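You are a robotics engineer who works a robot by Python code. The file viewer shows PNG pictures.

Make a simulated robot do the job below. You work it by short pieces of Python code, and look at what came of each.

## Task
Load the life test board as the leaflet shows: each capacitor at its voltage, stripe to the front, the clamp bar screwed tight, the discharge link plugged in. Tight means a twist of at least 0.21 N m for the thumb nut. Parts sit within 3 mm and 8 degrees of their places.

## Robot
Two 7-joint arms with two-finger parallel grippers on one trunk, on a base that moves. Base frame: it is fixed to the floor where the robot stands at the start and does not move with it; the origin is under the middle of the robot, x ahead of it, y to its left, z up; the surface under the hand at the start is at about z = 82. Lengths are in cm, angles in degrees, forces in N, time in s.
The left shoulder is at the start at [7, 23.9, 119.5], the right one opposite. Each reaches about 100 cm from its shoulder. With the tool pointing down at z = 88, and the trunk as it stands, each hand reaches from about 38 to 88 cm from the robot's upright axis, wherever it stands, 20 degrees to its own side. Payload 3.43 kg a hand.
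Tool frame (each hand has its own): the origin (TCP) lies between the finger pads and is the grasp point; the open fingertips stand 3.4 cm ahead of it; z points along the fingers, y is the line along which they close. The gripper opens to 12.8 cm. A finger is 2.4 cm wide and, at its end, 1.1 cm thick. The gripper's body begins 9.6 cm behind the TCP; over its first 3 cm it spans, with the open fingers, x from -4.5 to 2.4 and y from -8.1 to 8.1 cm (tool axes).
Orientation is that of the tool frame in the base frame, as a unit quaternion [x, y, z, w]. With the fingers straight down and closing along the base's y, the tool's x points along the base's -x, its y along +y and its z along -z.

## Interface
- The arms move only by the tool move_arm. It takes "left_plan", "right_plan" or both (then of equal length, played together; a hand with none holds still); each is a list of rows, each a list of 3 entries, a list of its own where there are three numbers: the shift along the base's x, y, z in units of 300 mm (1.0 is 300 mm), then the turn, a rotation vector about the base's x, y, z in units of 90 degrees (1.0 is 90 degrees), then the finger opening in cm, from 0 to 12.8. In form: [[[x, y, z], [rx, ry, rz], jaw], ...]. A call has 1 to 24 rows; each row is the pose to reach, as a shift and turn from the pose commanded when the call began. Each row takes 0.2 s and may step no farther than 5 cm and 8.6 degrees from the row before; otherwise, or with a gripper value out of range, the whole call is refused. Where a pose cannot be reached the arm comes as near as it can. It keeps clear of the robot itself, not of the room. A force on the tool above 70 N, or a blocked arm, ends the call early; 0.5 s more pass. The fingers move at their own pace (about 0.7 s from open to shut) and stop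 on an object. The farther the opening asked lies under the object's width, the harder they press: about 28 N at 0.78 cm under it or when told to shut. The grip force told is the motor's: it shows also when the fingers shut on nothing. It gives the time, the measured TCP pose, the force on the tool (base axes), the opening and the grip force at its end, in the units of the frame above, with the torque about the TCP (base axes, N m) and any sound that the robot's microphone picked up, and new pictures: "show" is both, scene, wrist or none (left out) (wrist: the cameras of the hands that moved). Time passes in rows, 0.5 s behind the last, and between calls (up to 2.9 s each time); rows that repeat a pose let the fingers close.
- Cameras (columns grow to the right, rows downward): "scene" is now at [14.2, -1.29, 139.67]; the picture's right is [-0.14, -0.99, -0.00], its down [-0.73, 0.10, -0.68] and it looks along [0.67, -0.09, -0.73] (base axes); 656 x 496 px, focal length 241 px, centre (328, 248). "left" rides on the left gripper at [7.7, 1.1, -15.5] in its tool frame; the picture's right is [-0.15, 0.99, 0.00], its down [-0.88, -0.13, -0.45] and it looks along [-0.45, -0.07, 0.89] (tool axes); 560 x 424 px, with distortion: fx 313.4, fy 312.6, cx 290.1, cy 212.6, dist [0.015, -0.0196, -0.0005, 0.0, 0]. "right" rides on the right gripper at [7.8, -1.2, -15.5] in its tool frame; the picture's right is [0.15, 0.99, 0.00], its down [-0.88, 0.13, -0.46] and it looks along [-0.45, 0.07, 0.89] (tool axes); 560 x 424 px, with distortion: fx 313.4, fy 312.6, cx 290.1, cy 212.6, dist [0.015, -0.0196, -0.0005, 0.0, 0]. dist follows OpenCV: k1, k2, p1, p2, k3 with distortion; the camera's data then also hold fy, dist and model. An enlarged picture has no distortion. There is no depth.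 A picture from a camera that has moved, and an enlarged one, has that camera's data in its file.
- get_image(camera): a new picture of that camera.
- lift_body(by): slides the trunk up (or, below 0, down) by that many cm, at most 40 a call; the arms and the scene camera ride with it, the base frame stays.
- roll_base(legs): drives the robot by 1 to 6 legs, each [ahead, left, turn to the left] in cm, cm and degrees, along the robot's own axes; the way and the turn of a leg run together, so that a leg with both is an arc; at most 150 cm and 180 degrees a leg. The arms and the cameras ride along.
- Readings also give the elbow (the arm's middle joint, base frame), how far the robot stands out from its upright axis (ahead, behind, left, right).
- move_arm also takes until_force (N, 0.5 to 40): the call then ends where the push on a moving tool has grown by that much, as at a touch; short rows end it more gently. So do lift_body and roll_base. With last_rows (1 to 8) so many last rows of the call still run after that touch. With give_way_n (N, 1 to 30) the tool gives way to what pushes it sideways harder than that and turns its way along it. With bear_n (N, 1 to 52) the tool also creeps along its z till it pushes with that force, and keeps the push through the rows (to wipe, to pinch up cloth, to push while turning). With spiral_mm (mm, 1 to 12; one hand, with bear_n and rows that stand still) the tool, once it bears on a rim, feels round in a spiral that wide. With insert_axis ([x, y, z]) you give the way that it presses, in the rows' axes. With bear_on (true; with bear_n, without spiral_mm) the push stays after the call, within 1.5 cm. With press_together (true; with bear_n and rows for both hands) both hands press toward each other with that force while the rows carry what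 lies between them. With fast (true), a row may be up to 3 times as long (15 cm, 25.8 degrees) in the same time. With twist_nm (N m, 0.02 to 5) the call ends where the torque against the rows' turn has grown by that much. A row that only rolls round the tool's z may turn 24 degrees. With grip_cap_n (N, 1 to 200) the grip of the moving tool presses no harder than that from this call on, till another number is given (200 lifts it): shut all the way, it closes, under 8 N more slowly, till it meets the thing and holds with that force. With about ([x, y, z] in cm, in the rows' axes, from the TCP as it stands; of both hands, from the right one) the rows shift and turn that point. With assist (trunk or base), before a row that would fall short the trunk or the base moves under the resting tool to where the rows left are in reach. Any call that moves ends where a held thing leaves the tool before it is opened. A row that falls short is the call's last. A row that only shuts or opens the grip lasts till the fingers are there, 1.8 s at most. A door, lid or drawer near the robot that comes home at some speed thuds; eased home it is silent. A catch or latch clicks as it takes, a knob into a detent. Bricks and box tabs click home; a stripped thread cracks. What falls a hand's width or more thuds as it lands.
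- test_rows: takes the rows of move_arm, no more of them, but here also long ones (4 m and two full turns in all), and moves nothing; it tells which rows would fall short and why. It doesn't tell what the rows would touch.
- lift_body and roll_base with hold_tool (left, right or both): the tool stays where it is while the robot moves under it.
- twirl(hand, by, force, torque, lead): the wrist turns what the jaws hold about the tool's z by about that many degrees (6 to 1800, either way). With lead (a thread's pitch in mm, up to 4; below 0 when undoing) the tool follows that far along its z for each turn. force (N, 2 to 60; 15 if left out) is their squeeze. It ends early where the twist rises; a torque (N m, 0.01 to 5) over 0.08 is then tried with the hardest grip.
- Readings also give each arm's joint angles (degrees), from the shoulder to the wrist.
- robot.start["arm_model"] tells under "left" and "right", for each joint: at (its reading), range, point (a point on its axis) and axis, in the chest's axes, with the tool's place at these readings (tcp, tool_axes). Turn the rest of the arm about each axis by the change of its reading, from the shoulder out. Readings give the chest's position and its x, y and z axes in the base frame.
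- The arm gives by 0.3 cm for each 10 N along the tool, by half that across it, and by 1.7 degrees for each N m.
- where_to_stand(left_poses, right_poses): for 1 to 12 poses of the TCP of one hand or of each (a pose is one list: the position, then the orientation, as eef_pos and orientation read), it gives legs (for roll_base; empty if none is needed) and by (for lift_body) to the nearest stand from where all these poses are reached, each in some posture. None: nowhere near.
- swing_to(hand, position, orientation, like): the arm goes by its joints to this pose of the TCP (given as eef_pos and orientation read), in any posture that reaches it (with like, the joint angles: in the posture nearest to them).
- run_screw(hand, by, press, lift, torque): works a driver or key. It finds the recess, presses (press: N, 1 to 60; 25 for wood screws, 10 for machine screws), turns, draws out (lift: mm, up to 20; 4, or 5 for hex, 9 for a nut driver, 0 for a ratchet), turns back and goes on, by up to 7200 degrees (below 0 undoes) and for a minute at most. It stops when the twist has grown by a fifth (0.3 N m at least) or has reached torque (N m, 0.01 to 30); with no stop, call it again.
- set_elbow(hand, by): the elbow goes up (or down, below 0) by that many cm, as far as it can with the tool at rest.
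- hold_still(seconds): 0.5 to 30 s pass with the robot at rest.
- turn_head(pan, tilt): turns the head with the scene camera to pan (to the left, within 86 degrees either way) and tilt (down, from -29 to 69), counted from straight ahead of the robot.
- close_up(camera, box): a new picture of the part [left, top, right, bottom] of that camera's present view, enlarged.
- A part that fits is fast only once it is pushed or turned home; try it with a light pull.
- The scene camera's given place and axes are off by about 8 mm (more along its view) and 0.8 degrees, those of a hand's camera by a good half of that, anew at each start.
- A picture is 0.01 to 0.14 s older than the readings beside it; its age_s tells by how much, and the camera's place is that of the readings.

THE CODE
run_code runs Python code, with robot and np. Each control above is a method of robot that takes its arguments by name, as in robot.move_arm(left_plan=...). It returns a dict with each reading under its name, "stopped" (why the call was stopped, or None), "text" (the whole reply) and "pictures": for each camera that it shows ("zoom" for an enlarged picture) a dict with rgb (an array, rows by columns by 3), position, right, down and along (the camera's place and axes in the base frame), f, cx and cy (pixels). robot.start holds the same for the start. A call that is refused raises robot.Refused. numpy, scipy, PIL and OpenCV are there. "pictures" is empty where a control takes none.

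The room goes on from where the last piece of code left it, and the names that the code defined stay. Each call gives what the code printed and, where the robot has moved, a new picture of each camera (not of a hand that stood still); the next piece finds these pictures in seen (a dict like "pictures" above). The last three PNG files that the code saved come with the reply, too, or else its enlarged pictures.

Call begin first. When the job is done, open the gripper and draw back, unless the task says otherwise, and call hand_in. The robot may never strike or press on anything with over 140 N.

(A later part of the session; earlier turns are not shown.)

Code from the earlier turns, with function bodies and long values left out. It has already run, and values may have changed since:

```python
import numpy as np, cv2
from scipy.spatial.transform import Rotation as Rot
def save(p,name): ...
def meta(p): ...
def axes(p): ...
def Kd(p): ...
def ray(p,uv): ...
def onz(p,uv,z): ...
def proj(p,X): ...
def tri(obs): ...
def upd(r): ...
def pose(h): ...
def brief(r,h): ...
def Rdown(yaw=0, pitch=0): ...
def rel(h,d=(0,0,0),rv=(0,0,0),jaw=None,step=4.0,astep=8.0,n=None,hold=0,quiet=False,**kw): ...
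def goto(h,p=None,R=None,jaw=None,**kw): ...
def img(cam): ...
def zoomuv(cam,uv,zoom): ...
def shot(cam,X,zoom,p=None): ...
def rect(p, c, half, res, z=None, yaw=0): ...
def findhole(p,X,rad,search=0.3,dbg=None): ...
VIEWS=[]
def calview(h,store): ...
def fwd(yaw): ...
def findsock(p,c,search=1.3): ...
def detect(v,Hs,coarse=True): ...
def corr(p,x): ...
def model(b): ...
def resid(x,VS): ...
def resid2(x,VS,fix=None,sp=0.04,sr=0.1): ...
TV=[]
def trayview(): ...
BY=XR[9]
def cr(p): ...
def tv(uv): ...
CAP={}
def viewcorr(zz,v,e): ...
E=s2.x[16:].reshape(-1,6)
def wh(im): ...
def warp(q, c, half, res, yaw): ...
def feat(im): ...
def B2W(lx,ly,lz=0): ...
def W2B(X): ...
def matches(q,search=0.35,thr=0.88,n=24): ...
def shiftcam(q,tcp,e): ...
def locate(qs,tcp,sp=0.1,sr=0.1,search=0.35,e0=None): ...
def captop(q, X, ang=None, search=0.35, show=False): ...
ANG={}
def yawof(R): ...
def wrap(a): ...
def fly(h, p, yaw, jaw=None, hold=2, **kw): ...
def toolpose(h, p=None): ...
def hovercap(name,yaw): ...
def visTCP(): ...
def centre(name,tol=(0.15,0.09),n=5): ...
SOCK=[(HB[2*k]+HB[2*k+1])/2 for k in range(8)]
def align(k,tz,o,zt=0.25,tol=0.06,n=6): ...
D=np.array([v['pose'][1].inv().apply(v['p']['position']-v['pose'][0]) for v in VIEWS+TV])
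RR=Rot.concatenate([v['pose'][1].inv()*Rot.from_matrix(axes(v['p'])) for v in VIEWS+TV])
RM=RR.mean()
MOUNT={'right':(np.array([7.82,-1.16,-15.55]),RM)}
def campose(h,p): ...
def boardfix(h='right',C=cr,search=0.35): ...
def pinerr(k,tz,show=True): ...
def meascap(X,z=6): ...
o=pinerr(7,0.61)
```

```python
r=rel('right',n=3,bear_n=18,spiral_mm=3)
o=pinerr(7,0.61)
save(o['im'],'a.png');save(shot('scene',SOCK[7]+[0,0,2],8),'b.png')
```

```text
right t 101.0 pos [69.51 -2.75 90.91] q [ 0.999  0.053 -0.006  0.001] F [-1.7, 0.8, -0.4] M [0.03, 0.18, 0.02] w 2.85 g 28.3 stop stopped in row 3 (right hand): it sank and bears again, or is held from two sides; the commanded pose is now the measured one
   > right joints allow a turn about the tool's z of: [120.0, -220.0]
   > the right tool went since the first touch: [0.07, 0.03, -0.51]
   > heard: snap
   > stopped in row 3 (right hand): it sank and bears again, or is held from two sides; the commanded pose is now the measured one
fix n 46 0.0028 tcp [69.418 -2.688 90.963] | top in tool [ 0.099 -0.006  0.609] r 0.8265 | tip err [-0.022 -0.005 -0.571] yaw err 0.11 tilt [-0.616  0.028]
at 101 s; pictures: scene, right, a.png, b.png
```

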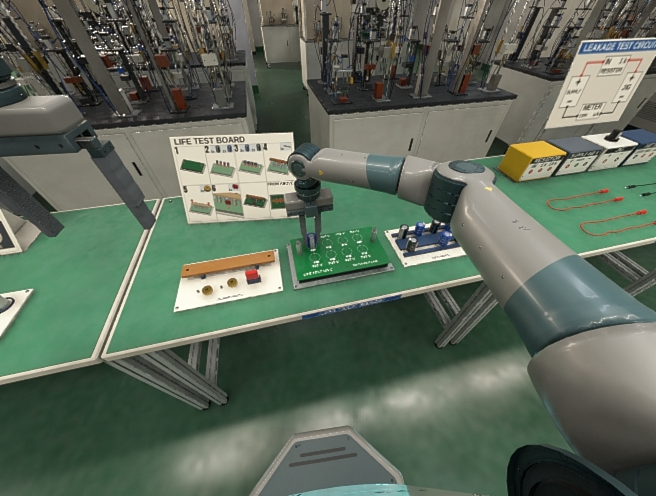

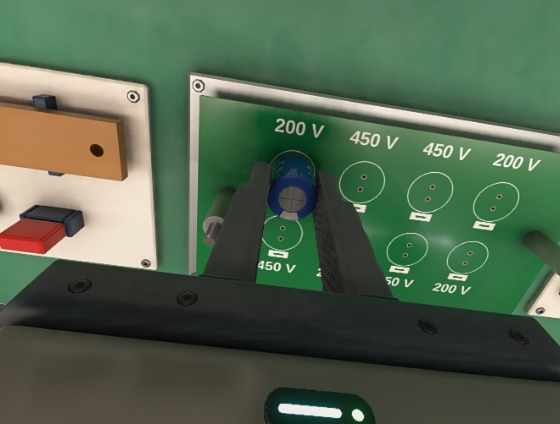

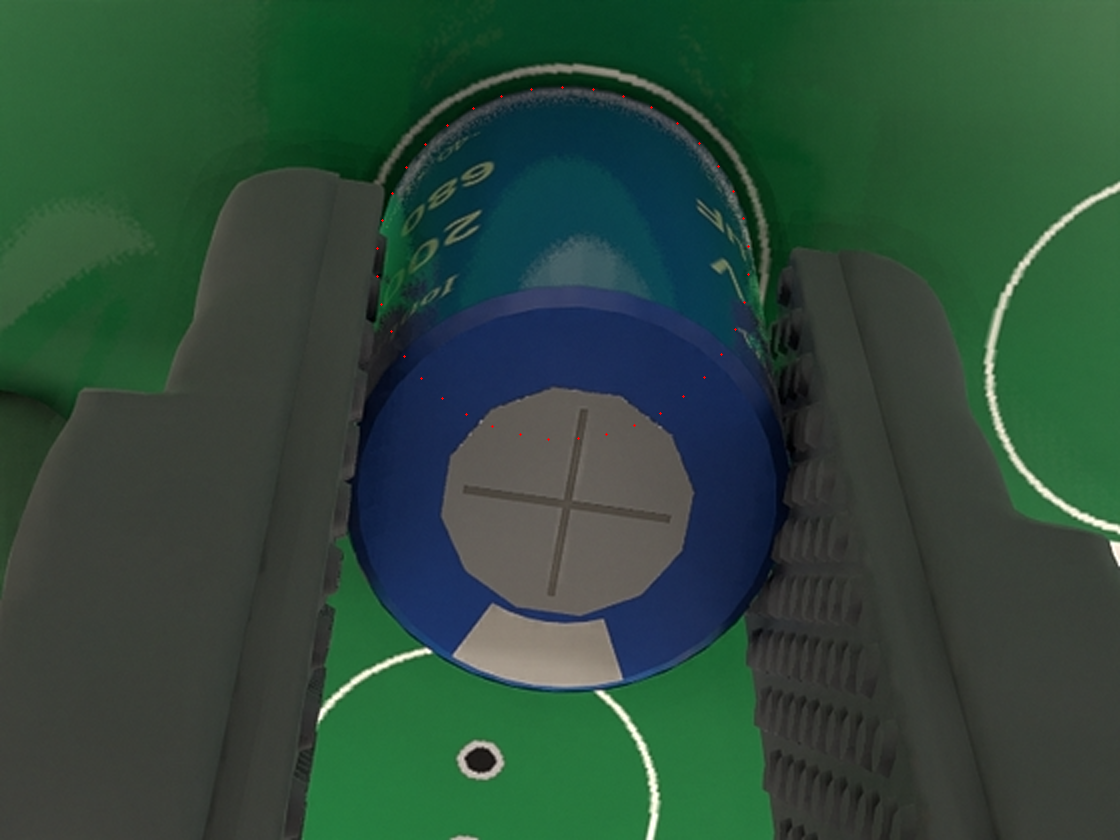

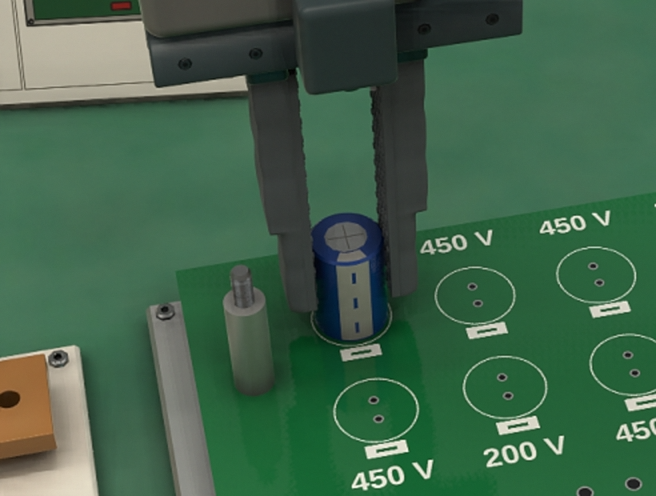

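```python
r=rel('right',(0,0,0.4),n=6,until_force=2.5);o=pinerr(7,0.61)
r=rel('right',(0,0,-0.9),n=9,until_force=15);o=pinerr(7,0.61)
r=rel('right',jaw=3.9,hold=1)
r=rel('right',(0,0,6),step=1.5,hold=1,until_force=4)
def placed(k):
    e,n,med,p=boardfix();tcp,Rt=campose('right',p)
    X=SOCK[k]+[0,0,4.56];q=shiftcam(cr(shot('right',X+[0,0,-1.5],5,cr(p))),tcp,e);m=captop(q,X)
    print('placed',k,'n',n,'top-sock',m['c']-SOCK[k],'yaw err',round(wrap(m['ang']-BY-180),2),'r',round(m['r'],4));return q
save(placed(7),'a.png');save(shot('scene',SOCK[7]+[0,0,2],8),'b.png')
```

```text
right t 102.4 pos [69.51 -2.75 90.91] q [ 0.999  0.054 -0.006  0.001] F [0.1, -0.4, 0.2] M [0.03, 0.02, 0.02] w 2.85 g 27.7 stop stopped in row 5 (right hand): the force on the tool changed by as much as was asked; the commanded pose now lies on the row's line, as far along as the tool got
   > right joints allow a turn about the tool's z of: [120.0, -220.0]
   > stopped in row 5 (right hand): the force on the tool changed by as much as was asked; the commanded pose now lies on the row's line, as far along as the tool got
fix n 46 0.0024 tcp [69.419 -2.685 90.965] | top in tool [ 0.098 -0.006  0.609] r 0.8266 | tip err [-0.021 -0.005 -0.569] yaw err 0.1 tilt [-0.615  0.006]
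right t 104.8 pos [69.5  -2.77 90.91] q [ 0.999  0.054 -0.006 -0.002] F [-2.7, -0.1, 0.4] M [0.01, 0.24, 0.05] w 2.85 g 28.1 stop stopped in row 9 (right hand): the force on the tool changed by as much as was asked; the commanded pose now lies on the row's line, as far along as the tool got
   > right joints allow a turn about the tool's z of: [120.0, -220.0]
   > stopped in row 9 (right hand): the force on the tool changed by as much as was asked; the commanded pose now lies on the row's line, as far along as the tool got
fix n 41 0.0026 tcp [69.411 -2.703 90.958] | top in tool [ 0.099 -0.005  0.609] r 0.8262 | tip err [-0.019 -0.004 -0.576] yaw err 0.11 tilt [-0.525  0.2  ]
right t 105.7 pos [69.4  -2.78 90.81] q [ 0.999  0.053  0.    -0.001] F [-0.8, 0.4, 0.5] M [0.04, 0.0, -0.02] w 3.88 g 0.1 stop None
   > right joints allow a turn about the tool's z of: [120.0, -220.0]
right t 108.6 pos [69.39 -2.56 96.91] q [ 0.999  0.053 -0.001 -0.001] F [0.6, 0.6, 0.1] M [0.0, 0.02, -0.01] w 3.88 g 0.1 stop None
   > right joints allow a turn about the tool's z of: [120.0, -220.0]
placed 7 n 82 top-sock [ 0.01  -0.019  4.56 ] yaw err 0.42 r 0.827
at 109 s; pictures: scene, right, a.png, b.png
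```

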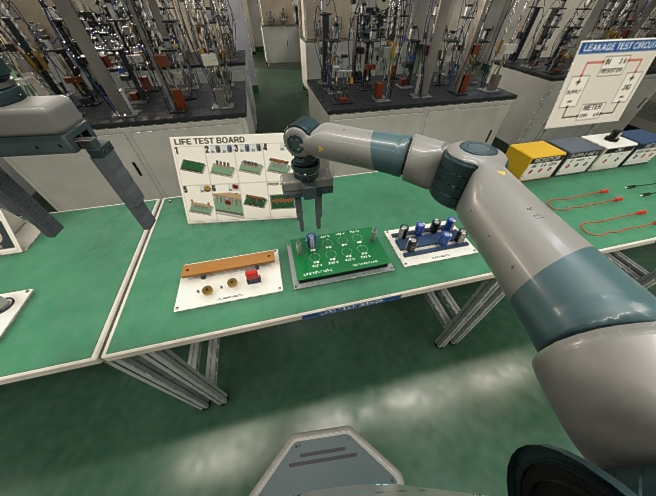

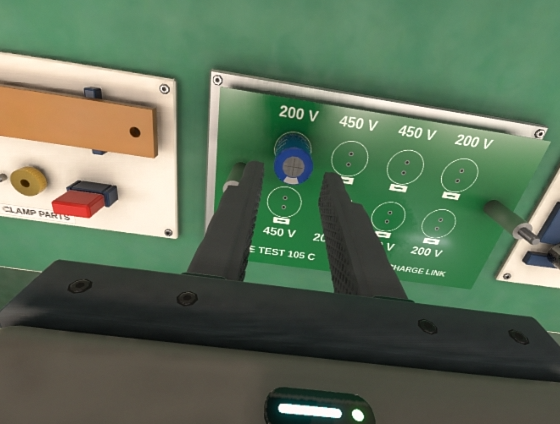

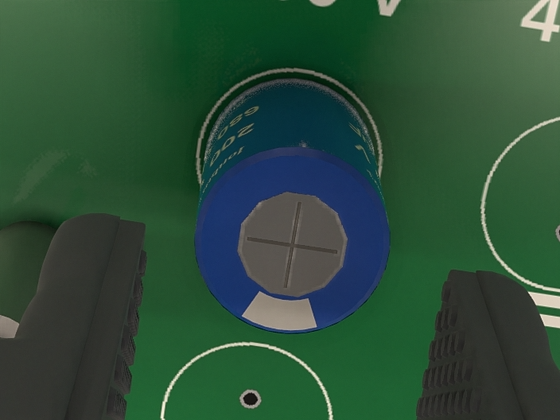

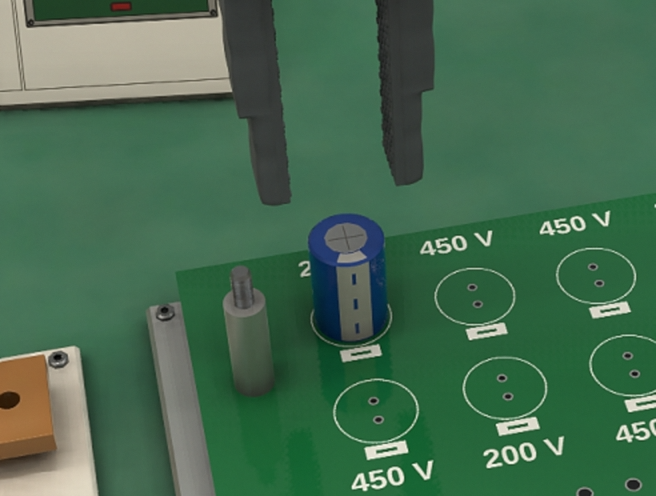

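```python
def pick(name,yaw):
    p0,_=pose('right')
    if p0[2]<98.5: rel('right',(0,0,99.5-p0[2]),quiet=True)
    fly('right',list(CAP[name][:2])+[98],yaw,jaw=4.6,quiet=True,hold=0)
    fly('right',list(CAP[name][:2])+[93.4],yaw,quiet=True)
    m=meascap(CAP[name]); assert np.linalg.norm(m['c']-CAP[name])<0.4 and m['score']>10
    d=np.r_[m['c'][:2],88.85]-m['tcp'];rv=(Rdown(yaw)*m['R'].inv()).as_rotvec(degrees=True)
    rel('right',(d[0],d[1],-1),rv,quiet=True)
    r=rel('right',(0,0,d[2]+1),step=1.5,hold=1,until_force=4,quiet=True); assert not r['stopped'],r['stopped']
    tzs=[]
    for i in range(4):
        m=meascap(CAP[name],6)
        if abs(m['tool'][0])<0.15 and abs(m['tool'][1])<0.08: break
        d=m['c']-m['tcp'];d[2]=0;rel('right',d*0.85,hold=1,quiet=True)
    tzs.append(m['tool'][2])
    r=rel('right',jaw=0,hold=1); assert 2.7<r['right_width']<3.05
    m=meascap(CAP[name],6);tzs.append(m['tool'][2])
    r=rel('right',(0,0,2),step=0.7,quiet=True);r=rel('right',(0,0,9.5),step=3,quiet=True)
    p=img('right');tcp,Rt=campose('right',p);tz=np.mean(tzs)
    m=meascap(tcp+Rt.apply([0,0,tz]),5);tz2=tz+(0.826/m['r']-1)*16.8;print('tz',tzs,tz2,'w',r['right_width'])
    return (tz+tz2)/2,m
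def over(k,yaw,tz):
    fly('right',list(SOCK[k][:2])+[100],yaw,quiet=True,hold=0)
    fly('right',list(SOCK[k][:2])+[97],yaw,quiet=True)
    o=pinerr(k,tz);e=o['err']
    rv=(Rdown(yawof(o['R'])-o['ae'])*o['R'].inv()).as_rotvec(degrees=True)
    rel('right',(-e[0],-e[1],-0.3),rv,quiet=True,about=list(o['R'].apply([0,0,5.7])))
    r=rel('right',(0,0,0.7+0.3-e[2]),step=1.5,hold=1,until_force=3,quiet=True); assert not r['stopped'],r['stopped']
    o=pinerr(k,tz)
    return align(k,tz,o,zt=0.2,tol=0.05,n=5)
def seat(k,tz,o):
    r=rel('right',(-o['err'][0]*0.5,-o['err'][1]*0.5,-0.9),n=9,hold=1,until_force=4,quiet=True);o=pinerr(k,tz)
    r=rel('right',n=3,bear_n=18,spiral_mm=3);o=pinerr(k,tz)
    return r,o
def release(k,tz):
    r=rel('right',(0,0,0.45),n=6,until_force=2.5,quiet=True);print('pull test:',r['stopped']);o=pinerr(k,tz)
    assert r['stopped'] and o['err'][2]<-0.45
    rel('right',jaw=3.7,hold=1,quiet=True)
    r=rel('right',(0,0,6),step=1.5,hold=1,until_force=4,quiet=True); assert not r['stopped'],r['stopped']
    return placed(k)
tz,m=pick('B1',ANG['B1']-360)
o=over(6,-173.8-m['dang'],tz);save(o['im'],'a.png');save(shot('scene',SOCK[6]+[0,0,2],8),'b.png')
```

```text
cap [ 71.809 -34.369  88.25 ] ang 127.07 r 0.8218 tool [ 0.138 -0.008  5.326] dang 0.55 score 31
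cap [ 71.687 -34.362  88.25 ] ang 127.12 r 0.83 tool [ 0.057 -0.01   0.627] dang 0.7 score 20
right t 116.6 pos [ 71.8  -34.35  88.77] q [ 0.893 -0.45   0.001  0.   ] F [-0.6, 0.0, -0.4] M [-0.01, -0.02, -0.01] w 2.88 g 28.0 stop None
   > right joints allow a turn about the tool's z of: [90.0, -250.0]
cap [ 71.737 -34.431  88.25 ] ang 126.98 r 0.8272 tool [ 0.091 -0.004  0.567] dang 0.64 score 24
cap [ 71.86  -34.4    99.702] ang 127.13 r 0.8275 tool [0.077 0.001 0.597] dang 0.65 score 25
tz [np.float64(0.6270738563502611), np.float64(0.5666156222092656)] 0.5658198563685041 w 2.88
fix n 68 0.0023 tcp [69.972 -7.942 96.974] | top in tool [0.085 0.003 0.581] r 0.8349 | tip err [-0.027 -0.135  5.468] yaw err -0.2 tilt [-0.473 -0.321]
fix n 51 0.0021 tcp [69.973 -7.928 92.258] | top in tool [0.084 0.002 0.581] r 0.8337 | tip err [ 0.023 -0.083  0.752] yaw err -0.33 tilt [0.03  0.046]
cmd [-0.017  0.063 -0.441] [-0.  0.  0.] F [0.1, -0.2, -0.7] None
fix n 45 0.0016 tcp [69.975 -7.806 91.848] | top in tool [0.084 0.002 0.582] r 0.8335 | tip err [0.027 0.041 0.342] yaw err -0.3 tilt [0.049 0.064]
at 127 s; pictures: scene, right, a.png, b.png
```

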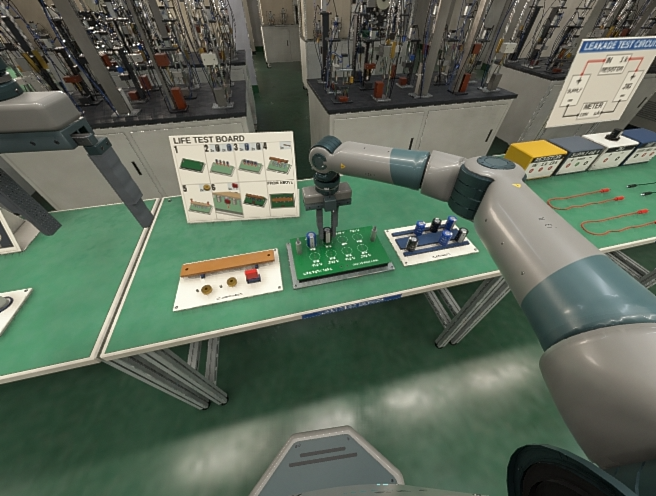

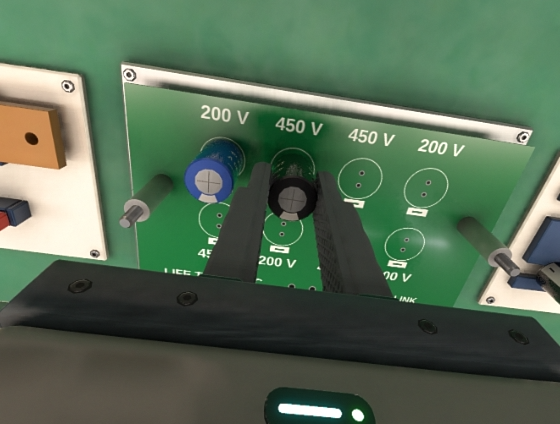

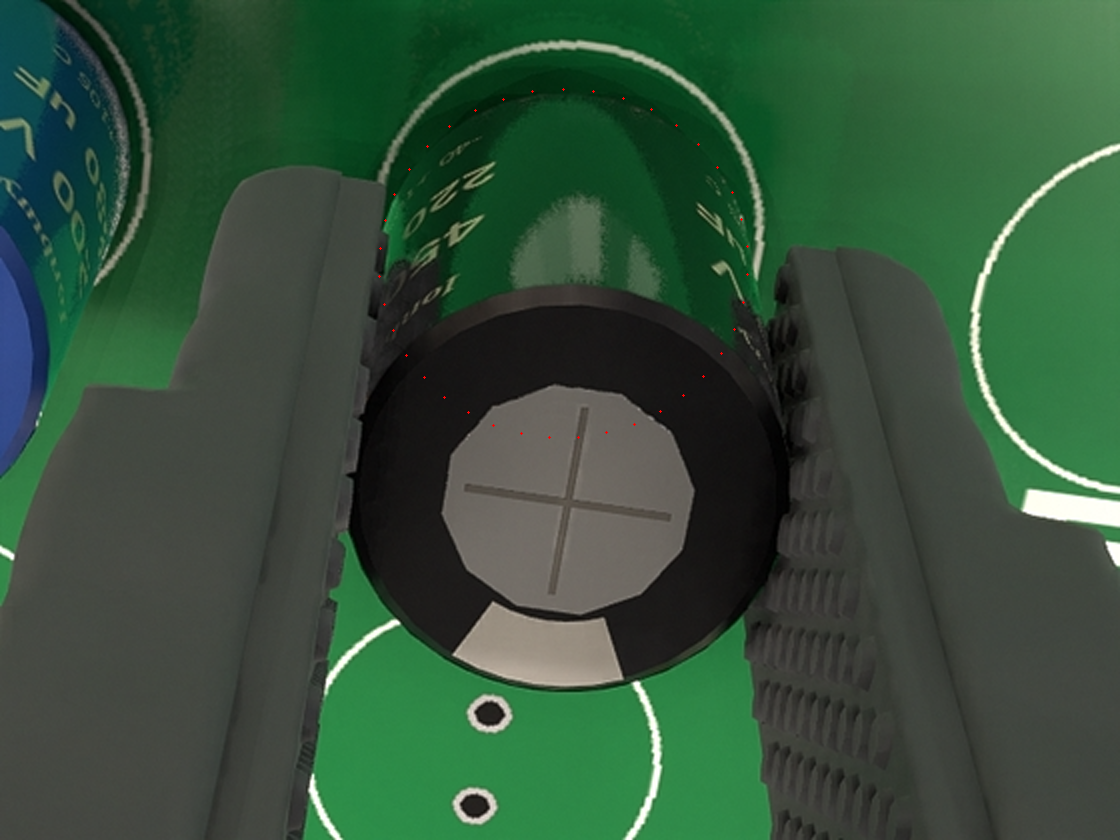

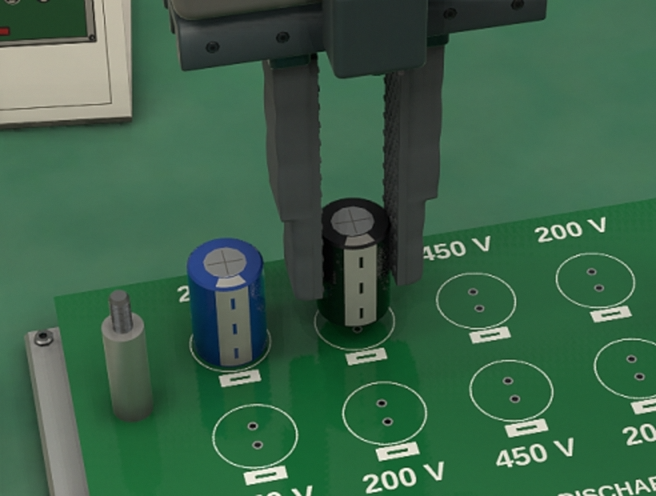

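```python
r,o=seat(6,tz,o)
if 'snap' in r['text'] and o['err'][2]<-0.48:
    save(release(6,tz),'a.png')
save(shot('scene',SOCK[6]+[0,0,2],8),'b.png')
```

```text
fix n 46 0.0018 tcp [69.913 -7.834 91.395] | top in tool [0.085 0.002 0.581] r 0.834 | tip err [-0.035 -0.001 -0.111] yaw err -0.37 tilt [ 0.043 -0.073]
right t 138.5 pos [69.75 -8.3  90.79] q [ 0.998  0.054  0.022 -0.03 ] F [-2.9, -2.7, 2.4] M [-0.15, 0.25, 0.04] w 2.88 g 27.9 stop stopped in row 3 (right hand): it sank and bears again, or is held from two sides; the commanded pose is now the measured one
   > right joints allow a turn about the tool's z of: [120.0, -220.0]
   > the right tool went since the first touch: [-0.2, -0.38, -0.44]
   > heard: snap
   > stopped in row 3 (right hand): it sank and bears again, or is held from two sides; the commanded pose is now the measured one
fix n 41 0.0028 tcp [69.711 -8.199 90.887] | top in tool [0.081 0.003 0.585] r 0.8261 | tip err [-0.008  0.015 -0.602] yaw err 0.34 tilt [2.37  3.751]
pull test: stopped in row 4 (right hand): the force on the tool changed by as much as was asked; the commanded pose now lies on the row's line, as far along as the tool got
fix n 42 0.0025 tcp [69.728 -8.194 90.891] | top in tool [0.081 0.003 0.585] r 0.8266 | tip err [-0.007  0.013 -0.599] yaw err 0.39 tilt [2.214 3.677]
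placed 6 n 56 top-sock [-0.211 -0.256  4.56 ] yaw err 0.46 r 0.8277
at 144 s; pictures: scene, right, a.png, b.png
```

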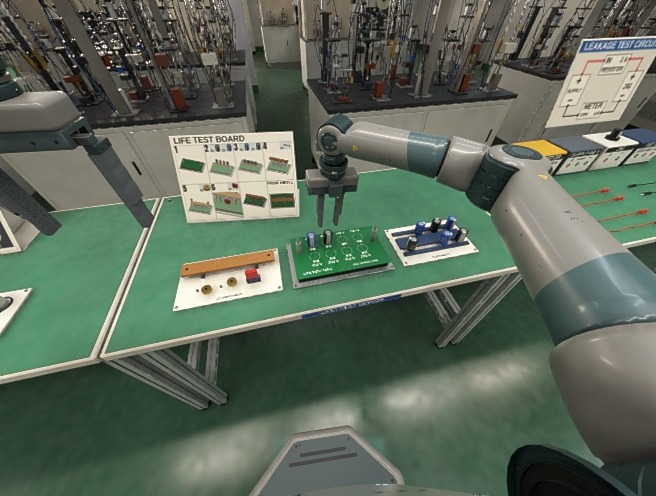

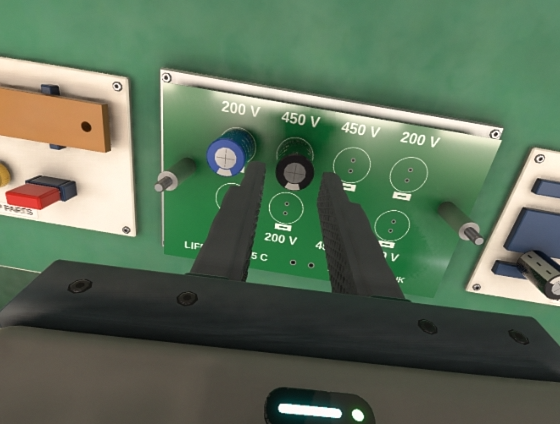

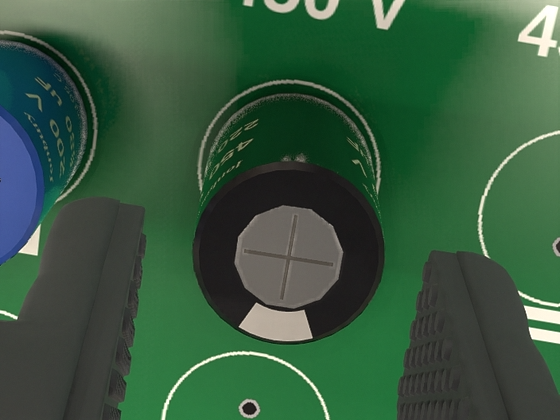

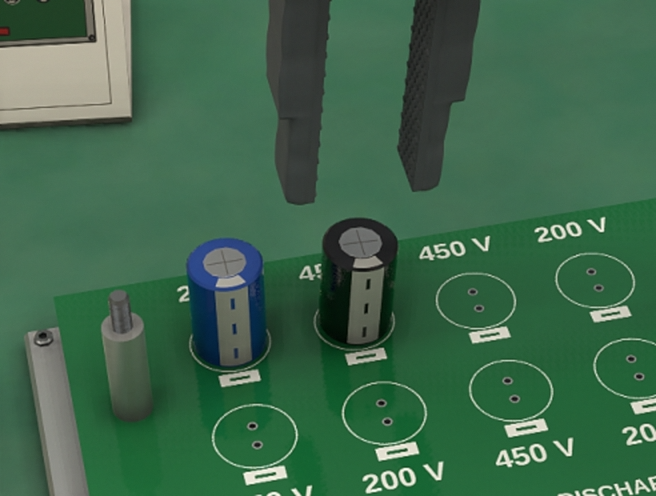

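```python
def handfix():
    e,n,med,p=boardfix();tcp,Rt=campose('right',p);Re=Rot.from_rotvec(np.radians(e[3:]))
    print('hand',tcp+e[:3],'tilt',np.degrees((Re*Rt).apply([0,0,1])[:2]),'yaw',round(yawof(Re*Rt),2),'n',n)
    return tcp+e[:3],Re*Rt
def handto(P,R,n=3,tol=0.06,**kw):
    for i in range(n):
        t,Rr=handfix();d=np.array(P)-t;rv=(R*Rr.inv()).as_rotvec(degrees=True)
        if np.linalg.norm(d)<tol and np.linalg.norm(rv)<0.4: break
        r=rel('right',d,rv,hold=1,step=1.5,quiet=True,**kw); assert not r['stopped'],r['stopped']
rel('right',jaw=4.1,quiet=True)
handto(SOCK[6]+[-0.15,-0.1,10],Rdown(-173.8))
handto(SOCK[6]+[-0.15,-0.1,5.2],Rdown(-173.8),n=2,until_force=3)
q=placed(6)
r=rel('right',jaw=0,hold=1);o=pinerr(6,0.6);q=placed(6)
save(o['im'],'a.png');save(shot('scene',SOCK[6]+[0,0,2],8),'b.png')
```

```text
hand [69.877 -8.202 96.961] tilt [2.635 3.99 ] yaw -173.9 n 59
hand [69.812 -7.882 95.801] tilt [ 0.1   -0.001] yaw -173.76 n 61
hand [69.814 -7.91  95.793] tilt [ 0.134 -0.017] yaw -173.76 n 61
hand [69.908 -8.021 95.697] tilt [ 0.143 -0.003] yaw -173.78 n 60
hand [69.825 -7.899 90.958] tilt [ 0.131 -0.006] yaw -173.78 n 37
placed 6 n 39 top-sock [-0.219 -0.259  4.56 ] yaw err 0.41 r 0.823
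right t 150.5 pos [69.99 -8.03 90.97] q [ 0.999  0.05  -0.004  0.001] F [0.5, 0.6, -0.6] M [0.06, 0.02, 0.04] w 2.91 g 27.9 stop None
   > right joints allow a turn about the tool's z of: [120.0, -220.0]
fix n 45 0.002 tcp [69.928 -7.93  90.984] | top in tool [-0.1    0.031  0.601] r 0.8223 | tip err [-0.256 -0.135 -0.54 ] yaw err -0.32 tilt [-0.514  0.031]
placed 6 n 45 top-sock [-0.232 -0.145  4.56 ] yaw err -0.11 r 0.8244
at 151 s; pictures: scene, right, a.png, b.png
```

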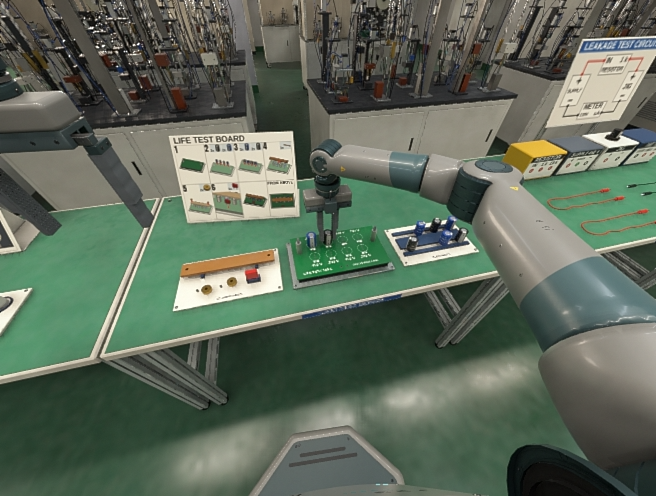

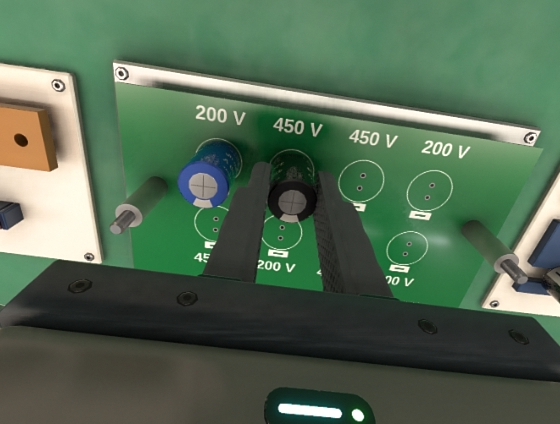

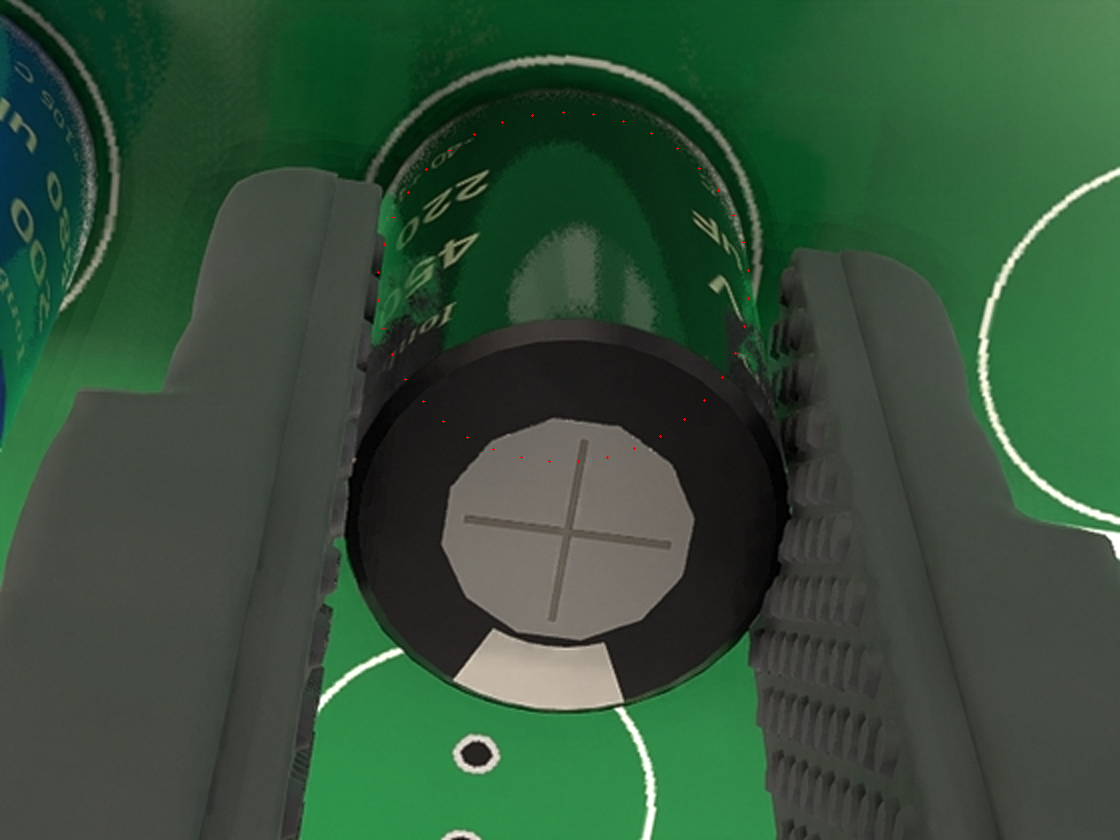

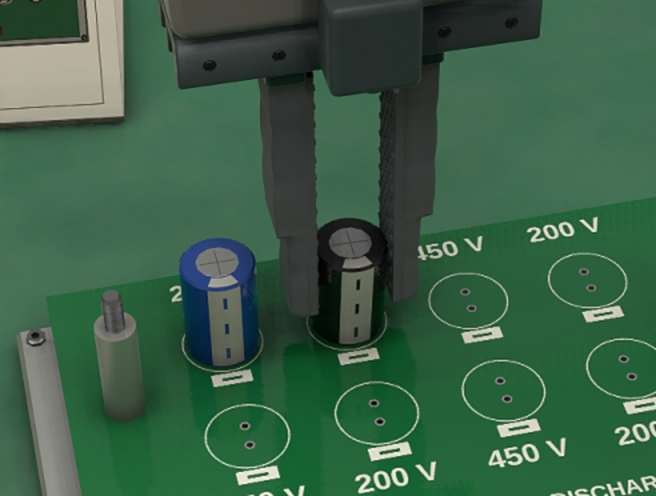

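```python
r=rel('right',(0,0,-0.3),(-1.2,2.9,0),n=6,hold=2,about=[-0.1,0,-5.15]);q=placed(6);handfix()
r=rel('right',(0,0,-0.25),n=3,hold=2);q=placed(6);handfix()
save(q,'a.png');save(shot('scene',SOCK[6]+[0,0,2],8),'b.png')
```

```text
right t 152.2 pos [70.09 -7.88 91.02] q [ 0.998  0.052 -0.029  0.009] F [-0.1, 0.9, 3.8] M [0.06, 0.05, 0.03] w 2.87 g 27.9 stop None
   > right joints allow a turn about the tool's z of: [120.0, -220.0]
placed 6 n 46 top-sock [ 0.01  -0.006  4.56 ] yaw err 0.07 r 0.8327
hand [70.196 -7.79  90.959] tilt [-3.329 -1.196] yaw -174.12 n 46
right t 153.3 pos [70.09 -7.89 91.02] q [ 0.998  0.052 -0.029  0.007] F [-1.1, 1.9, 10.0] M [0.09, 0.08, 0.04] w 2.87 g 27.9 stop None
   > right joints allow a turn about the tool's z of: [120.0, -220.0]
placed 6 n 44 top-sock [ 0.01  -0.013  4.56 ] yaw err 0.07 r 0.8327
hand [70.196 -7.802 90.955] tilt [-3.337 -1.024] yaw -174.07 n 44
at 153 s; pictures: scene, a.png, b.png
```

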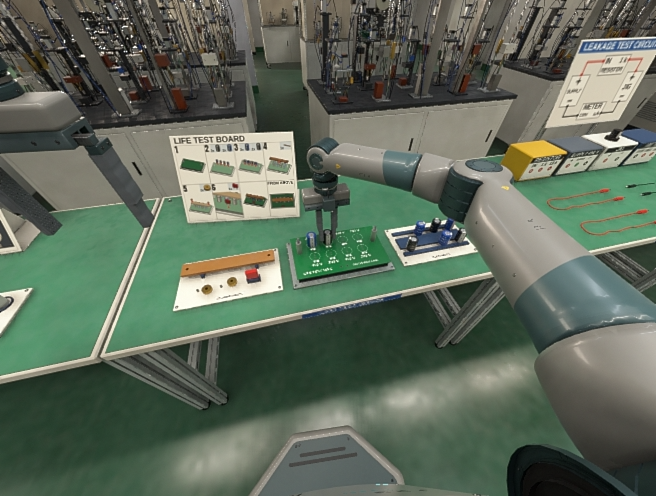

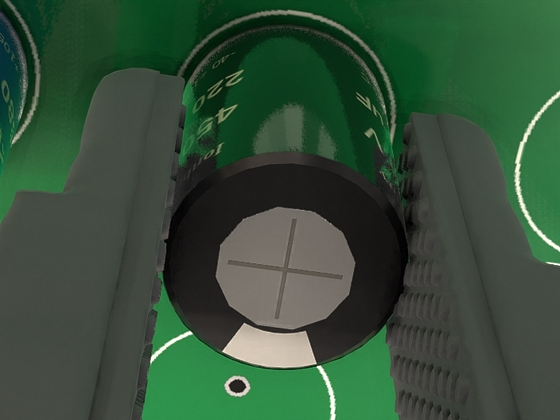

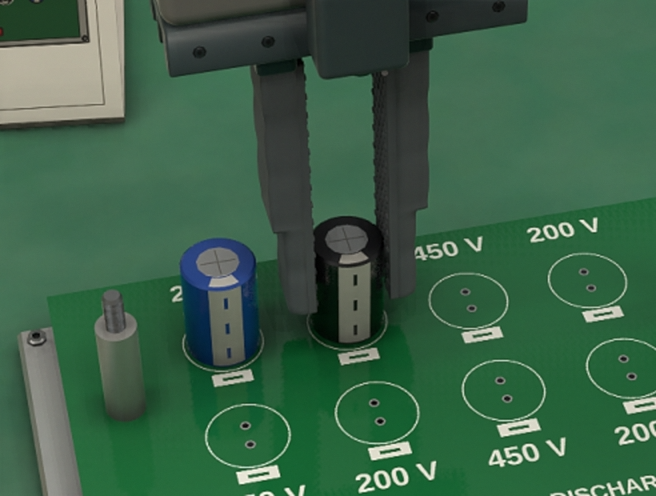

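```python
r=rel('right',(0,0,0.42),n=3,hold=1)
save(release(6,0.6),'c.png')
tz,m=pick('B3',ANG['B3'])
o=over(5,-173.8-m['dang'],tz);save(o['im'],'a.png');save(shot('scene',SOCK[5]+[0,0,2],8),'b.png')
```

```text
right t 154.2 pos [70.1  -7.88 91.01] q [ 0.998  0.052 -0.03   0.008] F [0.0, 1.6, 3.1] M [0.09, 0.03, 0.01] w 2.87 g 27.7 stop None
   > right joints allow a turn about the tool's z of: [120.0, -220.0]
pull test: stopped in row 6 (right hand): the force on the tool changed by as much as was asked; the commanded pose now lies on the row's line, as far along as the tool got
fix n 45 0.0015 tcp [70.201 -7.785 90.943] | top in tool [-0.108  0.015  0.607] r 0.8319 | tip err [-0.281 -0.094 -0.571] yaw err 0.03 tilt [-3.386 -1.143]
placed 6 n 65 top-sock [0.015 0.009 4.56 ] yaw err 0.48 r 0.8324
cap [ 73.041 -46.397  88.25 ] ang -23.24 r 0.8256 tool [-0.008 -0.063  5.293] dang 0.62 score 24
cap [ 73.26  -46.276  88.25 ] ang -23.32 r 0.8295 tool [-0.069  0.105  0.427] dang 0.01 score 20
cap [ 73.198 -46.335  88.25 ] ang -23.27 r 0.8306 tool [0.017 0.056 0.527] dang 0.05 score 18
right t 170.5 pos [ 73.11 -46.39  88.68] q [ 0.202  0.979  0.001 -0.001] F [-0.6, 0.5, -0.4] M [0.01, 0.0, 0.01] w 2.87 g 28.1 stop None
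   > right joints allow a turn about the tool's z of: [310.0, -30.0]
cap [ 73.187 -46.391  88.25 ] ang -23.19 r 0.8301 tool [0.043 0.001 0.489] dang 0.13 score 19
cap [ 73.082 -46.421  99.667] ang -23.32 r 0.8318 tool [0.037 0.002 0.508] dang 0.06 score 19
tz [np.float64(0.5269210026687083), np.float64(0.4892817532067369)] 0.39009953941017794 w 2.87
fix n 76 0.0019 tcp [ 70.658 -12.926  96.868] | top in tool [ 0.064 -0.     0.449] r 0.8306 | tip err [0.147 0.086 5.495] yaw err -0.34 tilt [0.234 0.024]
fix n 54 0.0019 tcp [ 70.549 -13.192  92.096] | top in tool [ 0.064 -0.001  0.449] r 0.8309 | tip err [ 0.029 -0.182  0.722] yaw err -0.29 tilt [0.138 0.001]
cmd [-0.021  0.136 -0.417] [-0.  0.  0.] F [0.1, -0.4, -0.8] None
fix n 48 0.0019 tcp [ 70.561 -13.116  91.688] | top in tool [ 0.065 -0.     0.449] r 0.8306 | tip err [ 0.043 -0.104  0.314] yaw err -0.33 tilt [0.156 0.023]
cmd [-0.032  0.078 -0.091] [-0.  0.  0.] F [-0.6, 0.4, -0.5] None
fix n 49 0.0023 tcp [ 70.491 -13.01   91.552] | top in tool [0.064 0.    0.449] r 0.8309 | tip err [-0.023 -0.001  0.178] yaw err -0.32 tilt [0.201 0.004]
at 183 s; pictures: scene, right, c.png, a.png, b.png
```

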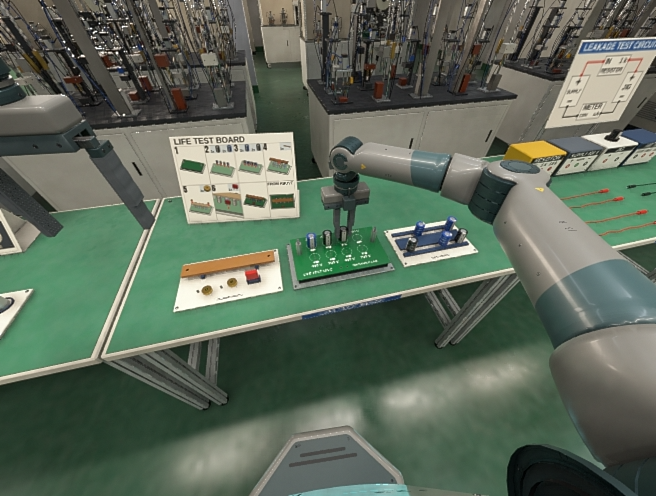

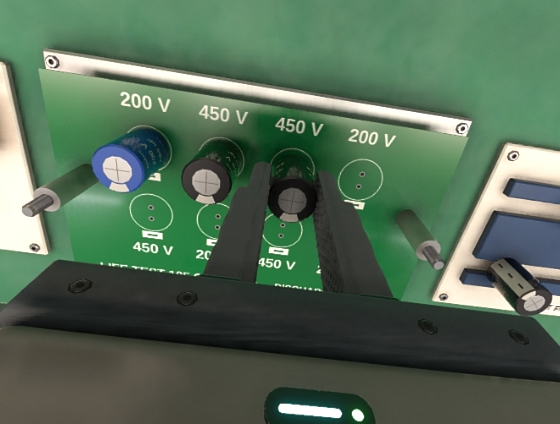

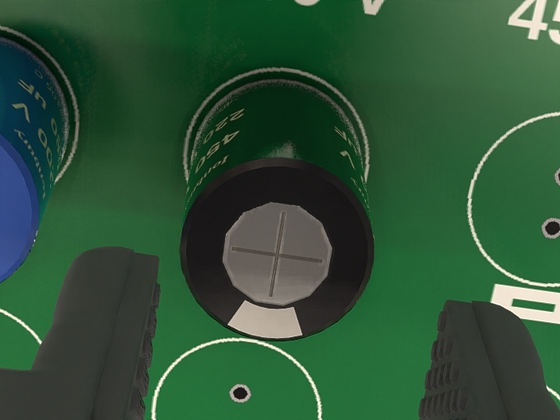

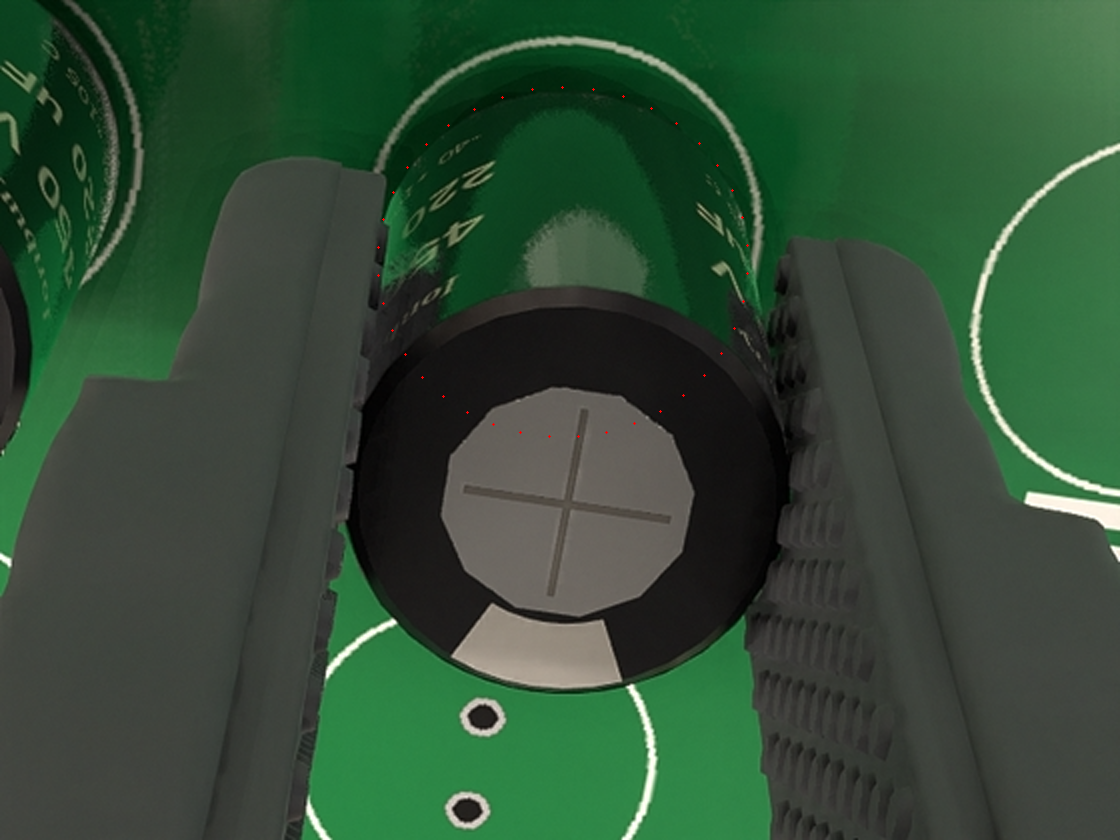

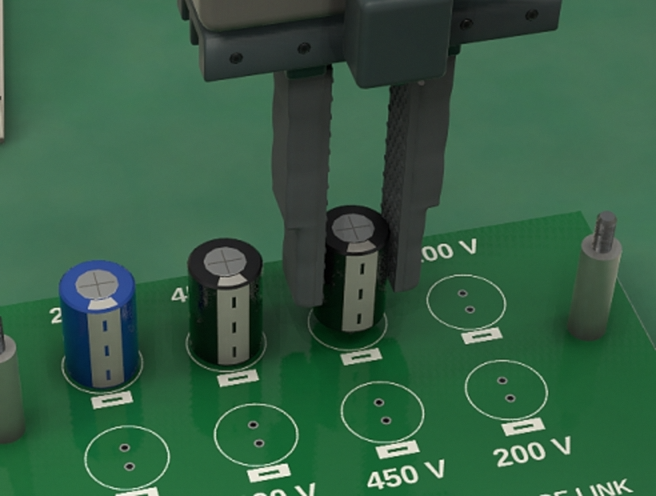

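```python
tz=0.51
def seat(k,tz,o):
    r=rel('right',(-o['err'][0]*0.5,-o['err'][1]*0.5,-0.9),n=9,hold=1,until_force=4,quiet=True);o=pinerr(k,tz)
    if np.linalg.norm(o['err'][:2])>0.08: print('off the holes');return r,o
    r=rel('right',(0,0,-1.8),n=14,until_force=18);o=pinerr(k,tz)
    return r,o
o=pinerr(5,tz)
r,o=seat(5,tz,o)
save(o['im'],'a.png');save(shot('scene',SOCK[5]+[0,0,2],8),'b.png')
```

```text
fix n 49 0.0022 tcp [ 70.491 -13.01   91.552] | top in tool [0.039 0.006 0.51 ] r 0.8334 | tip err [-0.047 -0.009  0.117] yaw err -0.24 tilt [0.201 0.006]
fix n 42 0.0024 tcp [ 70.557 -13.018  91.306] | top in tool [0.04  0.005 0.51 ] r 0.8333 | tip err [ 0.018 -0.007 -0.128] yaw err -0.18 tilt [0.191 0.089]
right t 188.2 pos [ 70.5  -13.01  90.65] q [0.998 0.055 0.001 0.   ] F [-0.7, 0.1, 2.3] M [-0.02, 0.06, 0.07] w 2.87 g 27.7 stop stopped in row 14 (right hand): the force on the tool changed by as much as was asked; the commanded pose now lies on the row's line, as far along as the tool got
   > right joints allow a turn about the tool's z of: [140.0, -210.0]
   > heard: snap
   > stopped in row 14 (right hand): the force on the tool changed by as much as was asked; the commanded pose now lies on the row's line, as far along as the tool got
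fix n 41 0.0025 tcp [ 70.541 -13.018  90.722] | top in tool [0.039 0.005 0.51 ] r 0.834 | tip err [-0.015 -0.01  -0.713] yaw err -0.06 tilt [0.023 0.066]
at 188 s; pictures: scene, right, a.png, b.png
```

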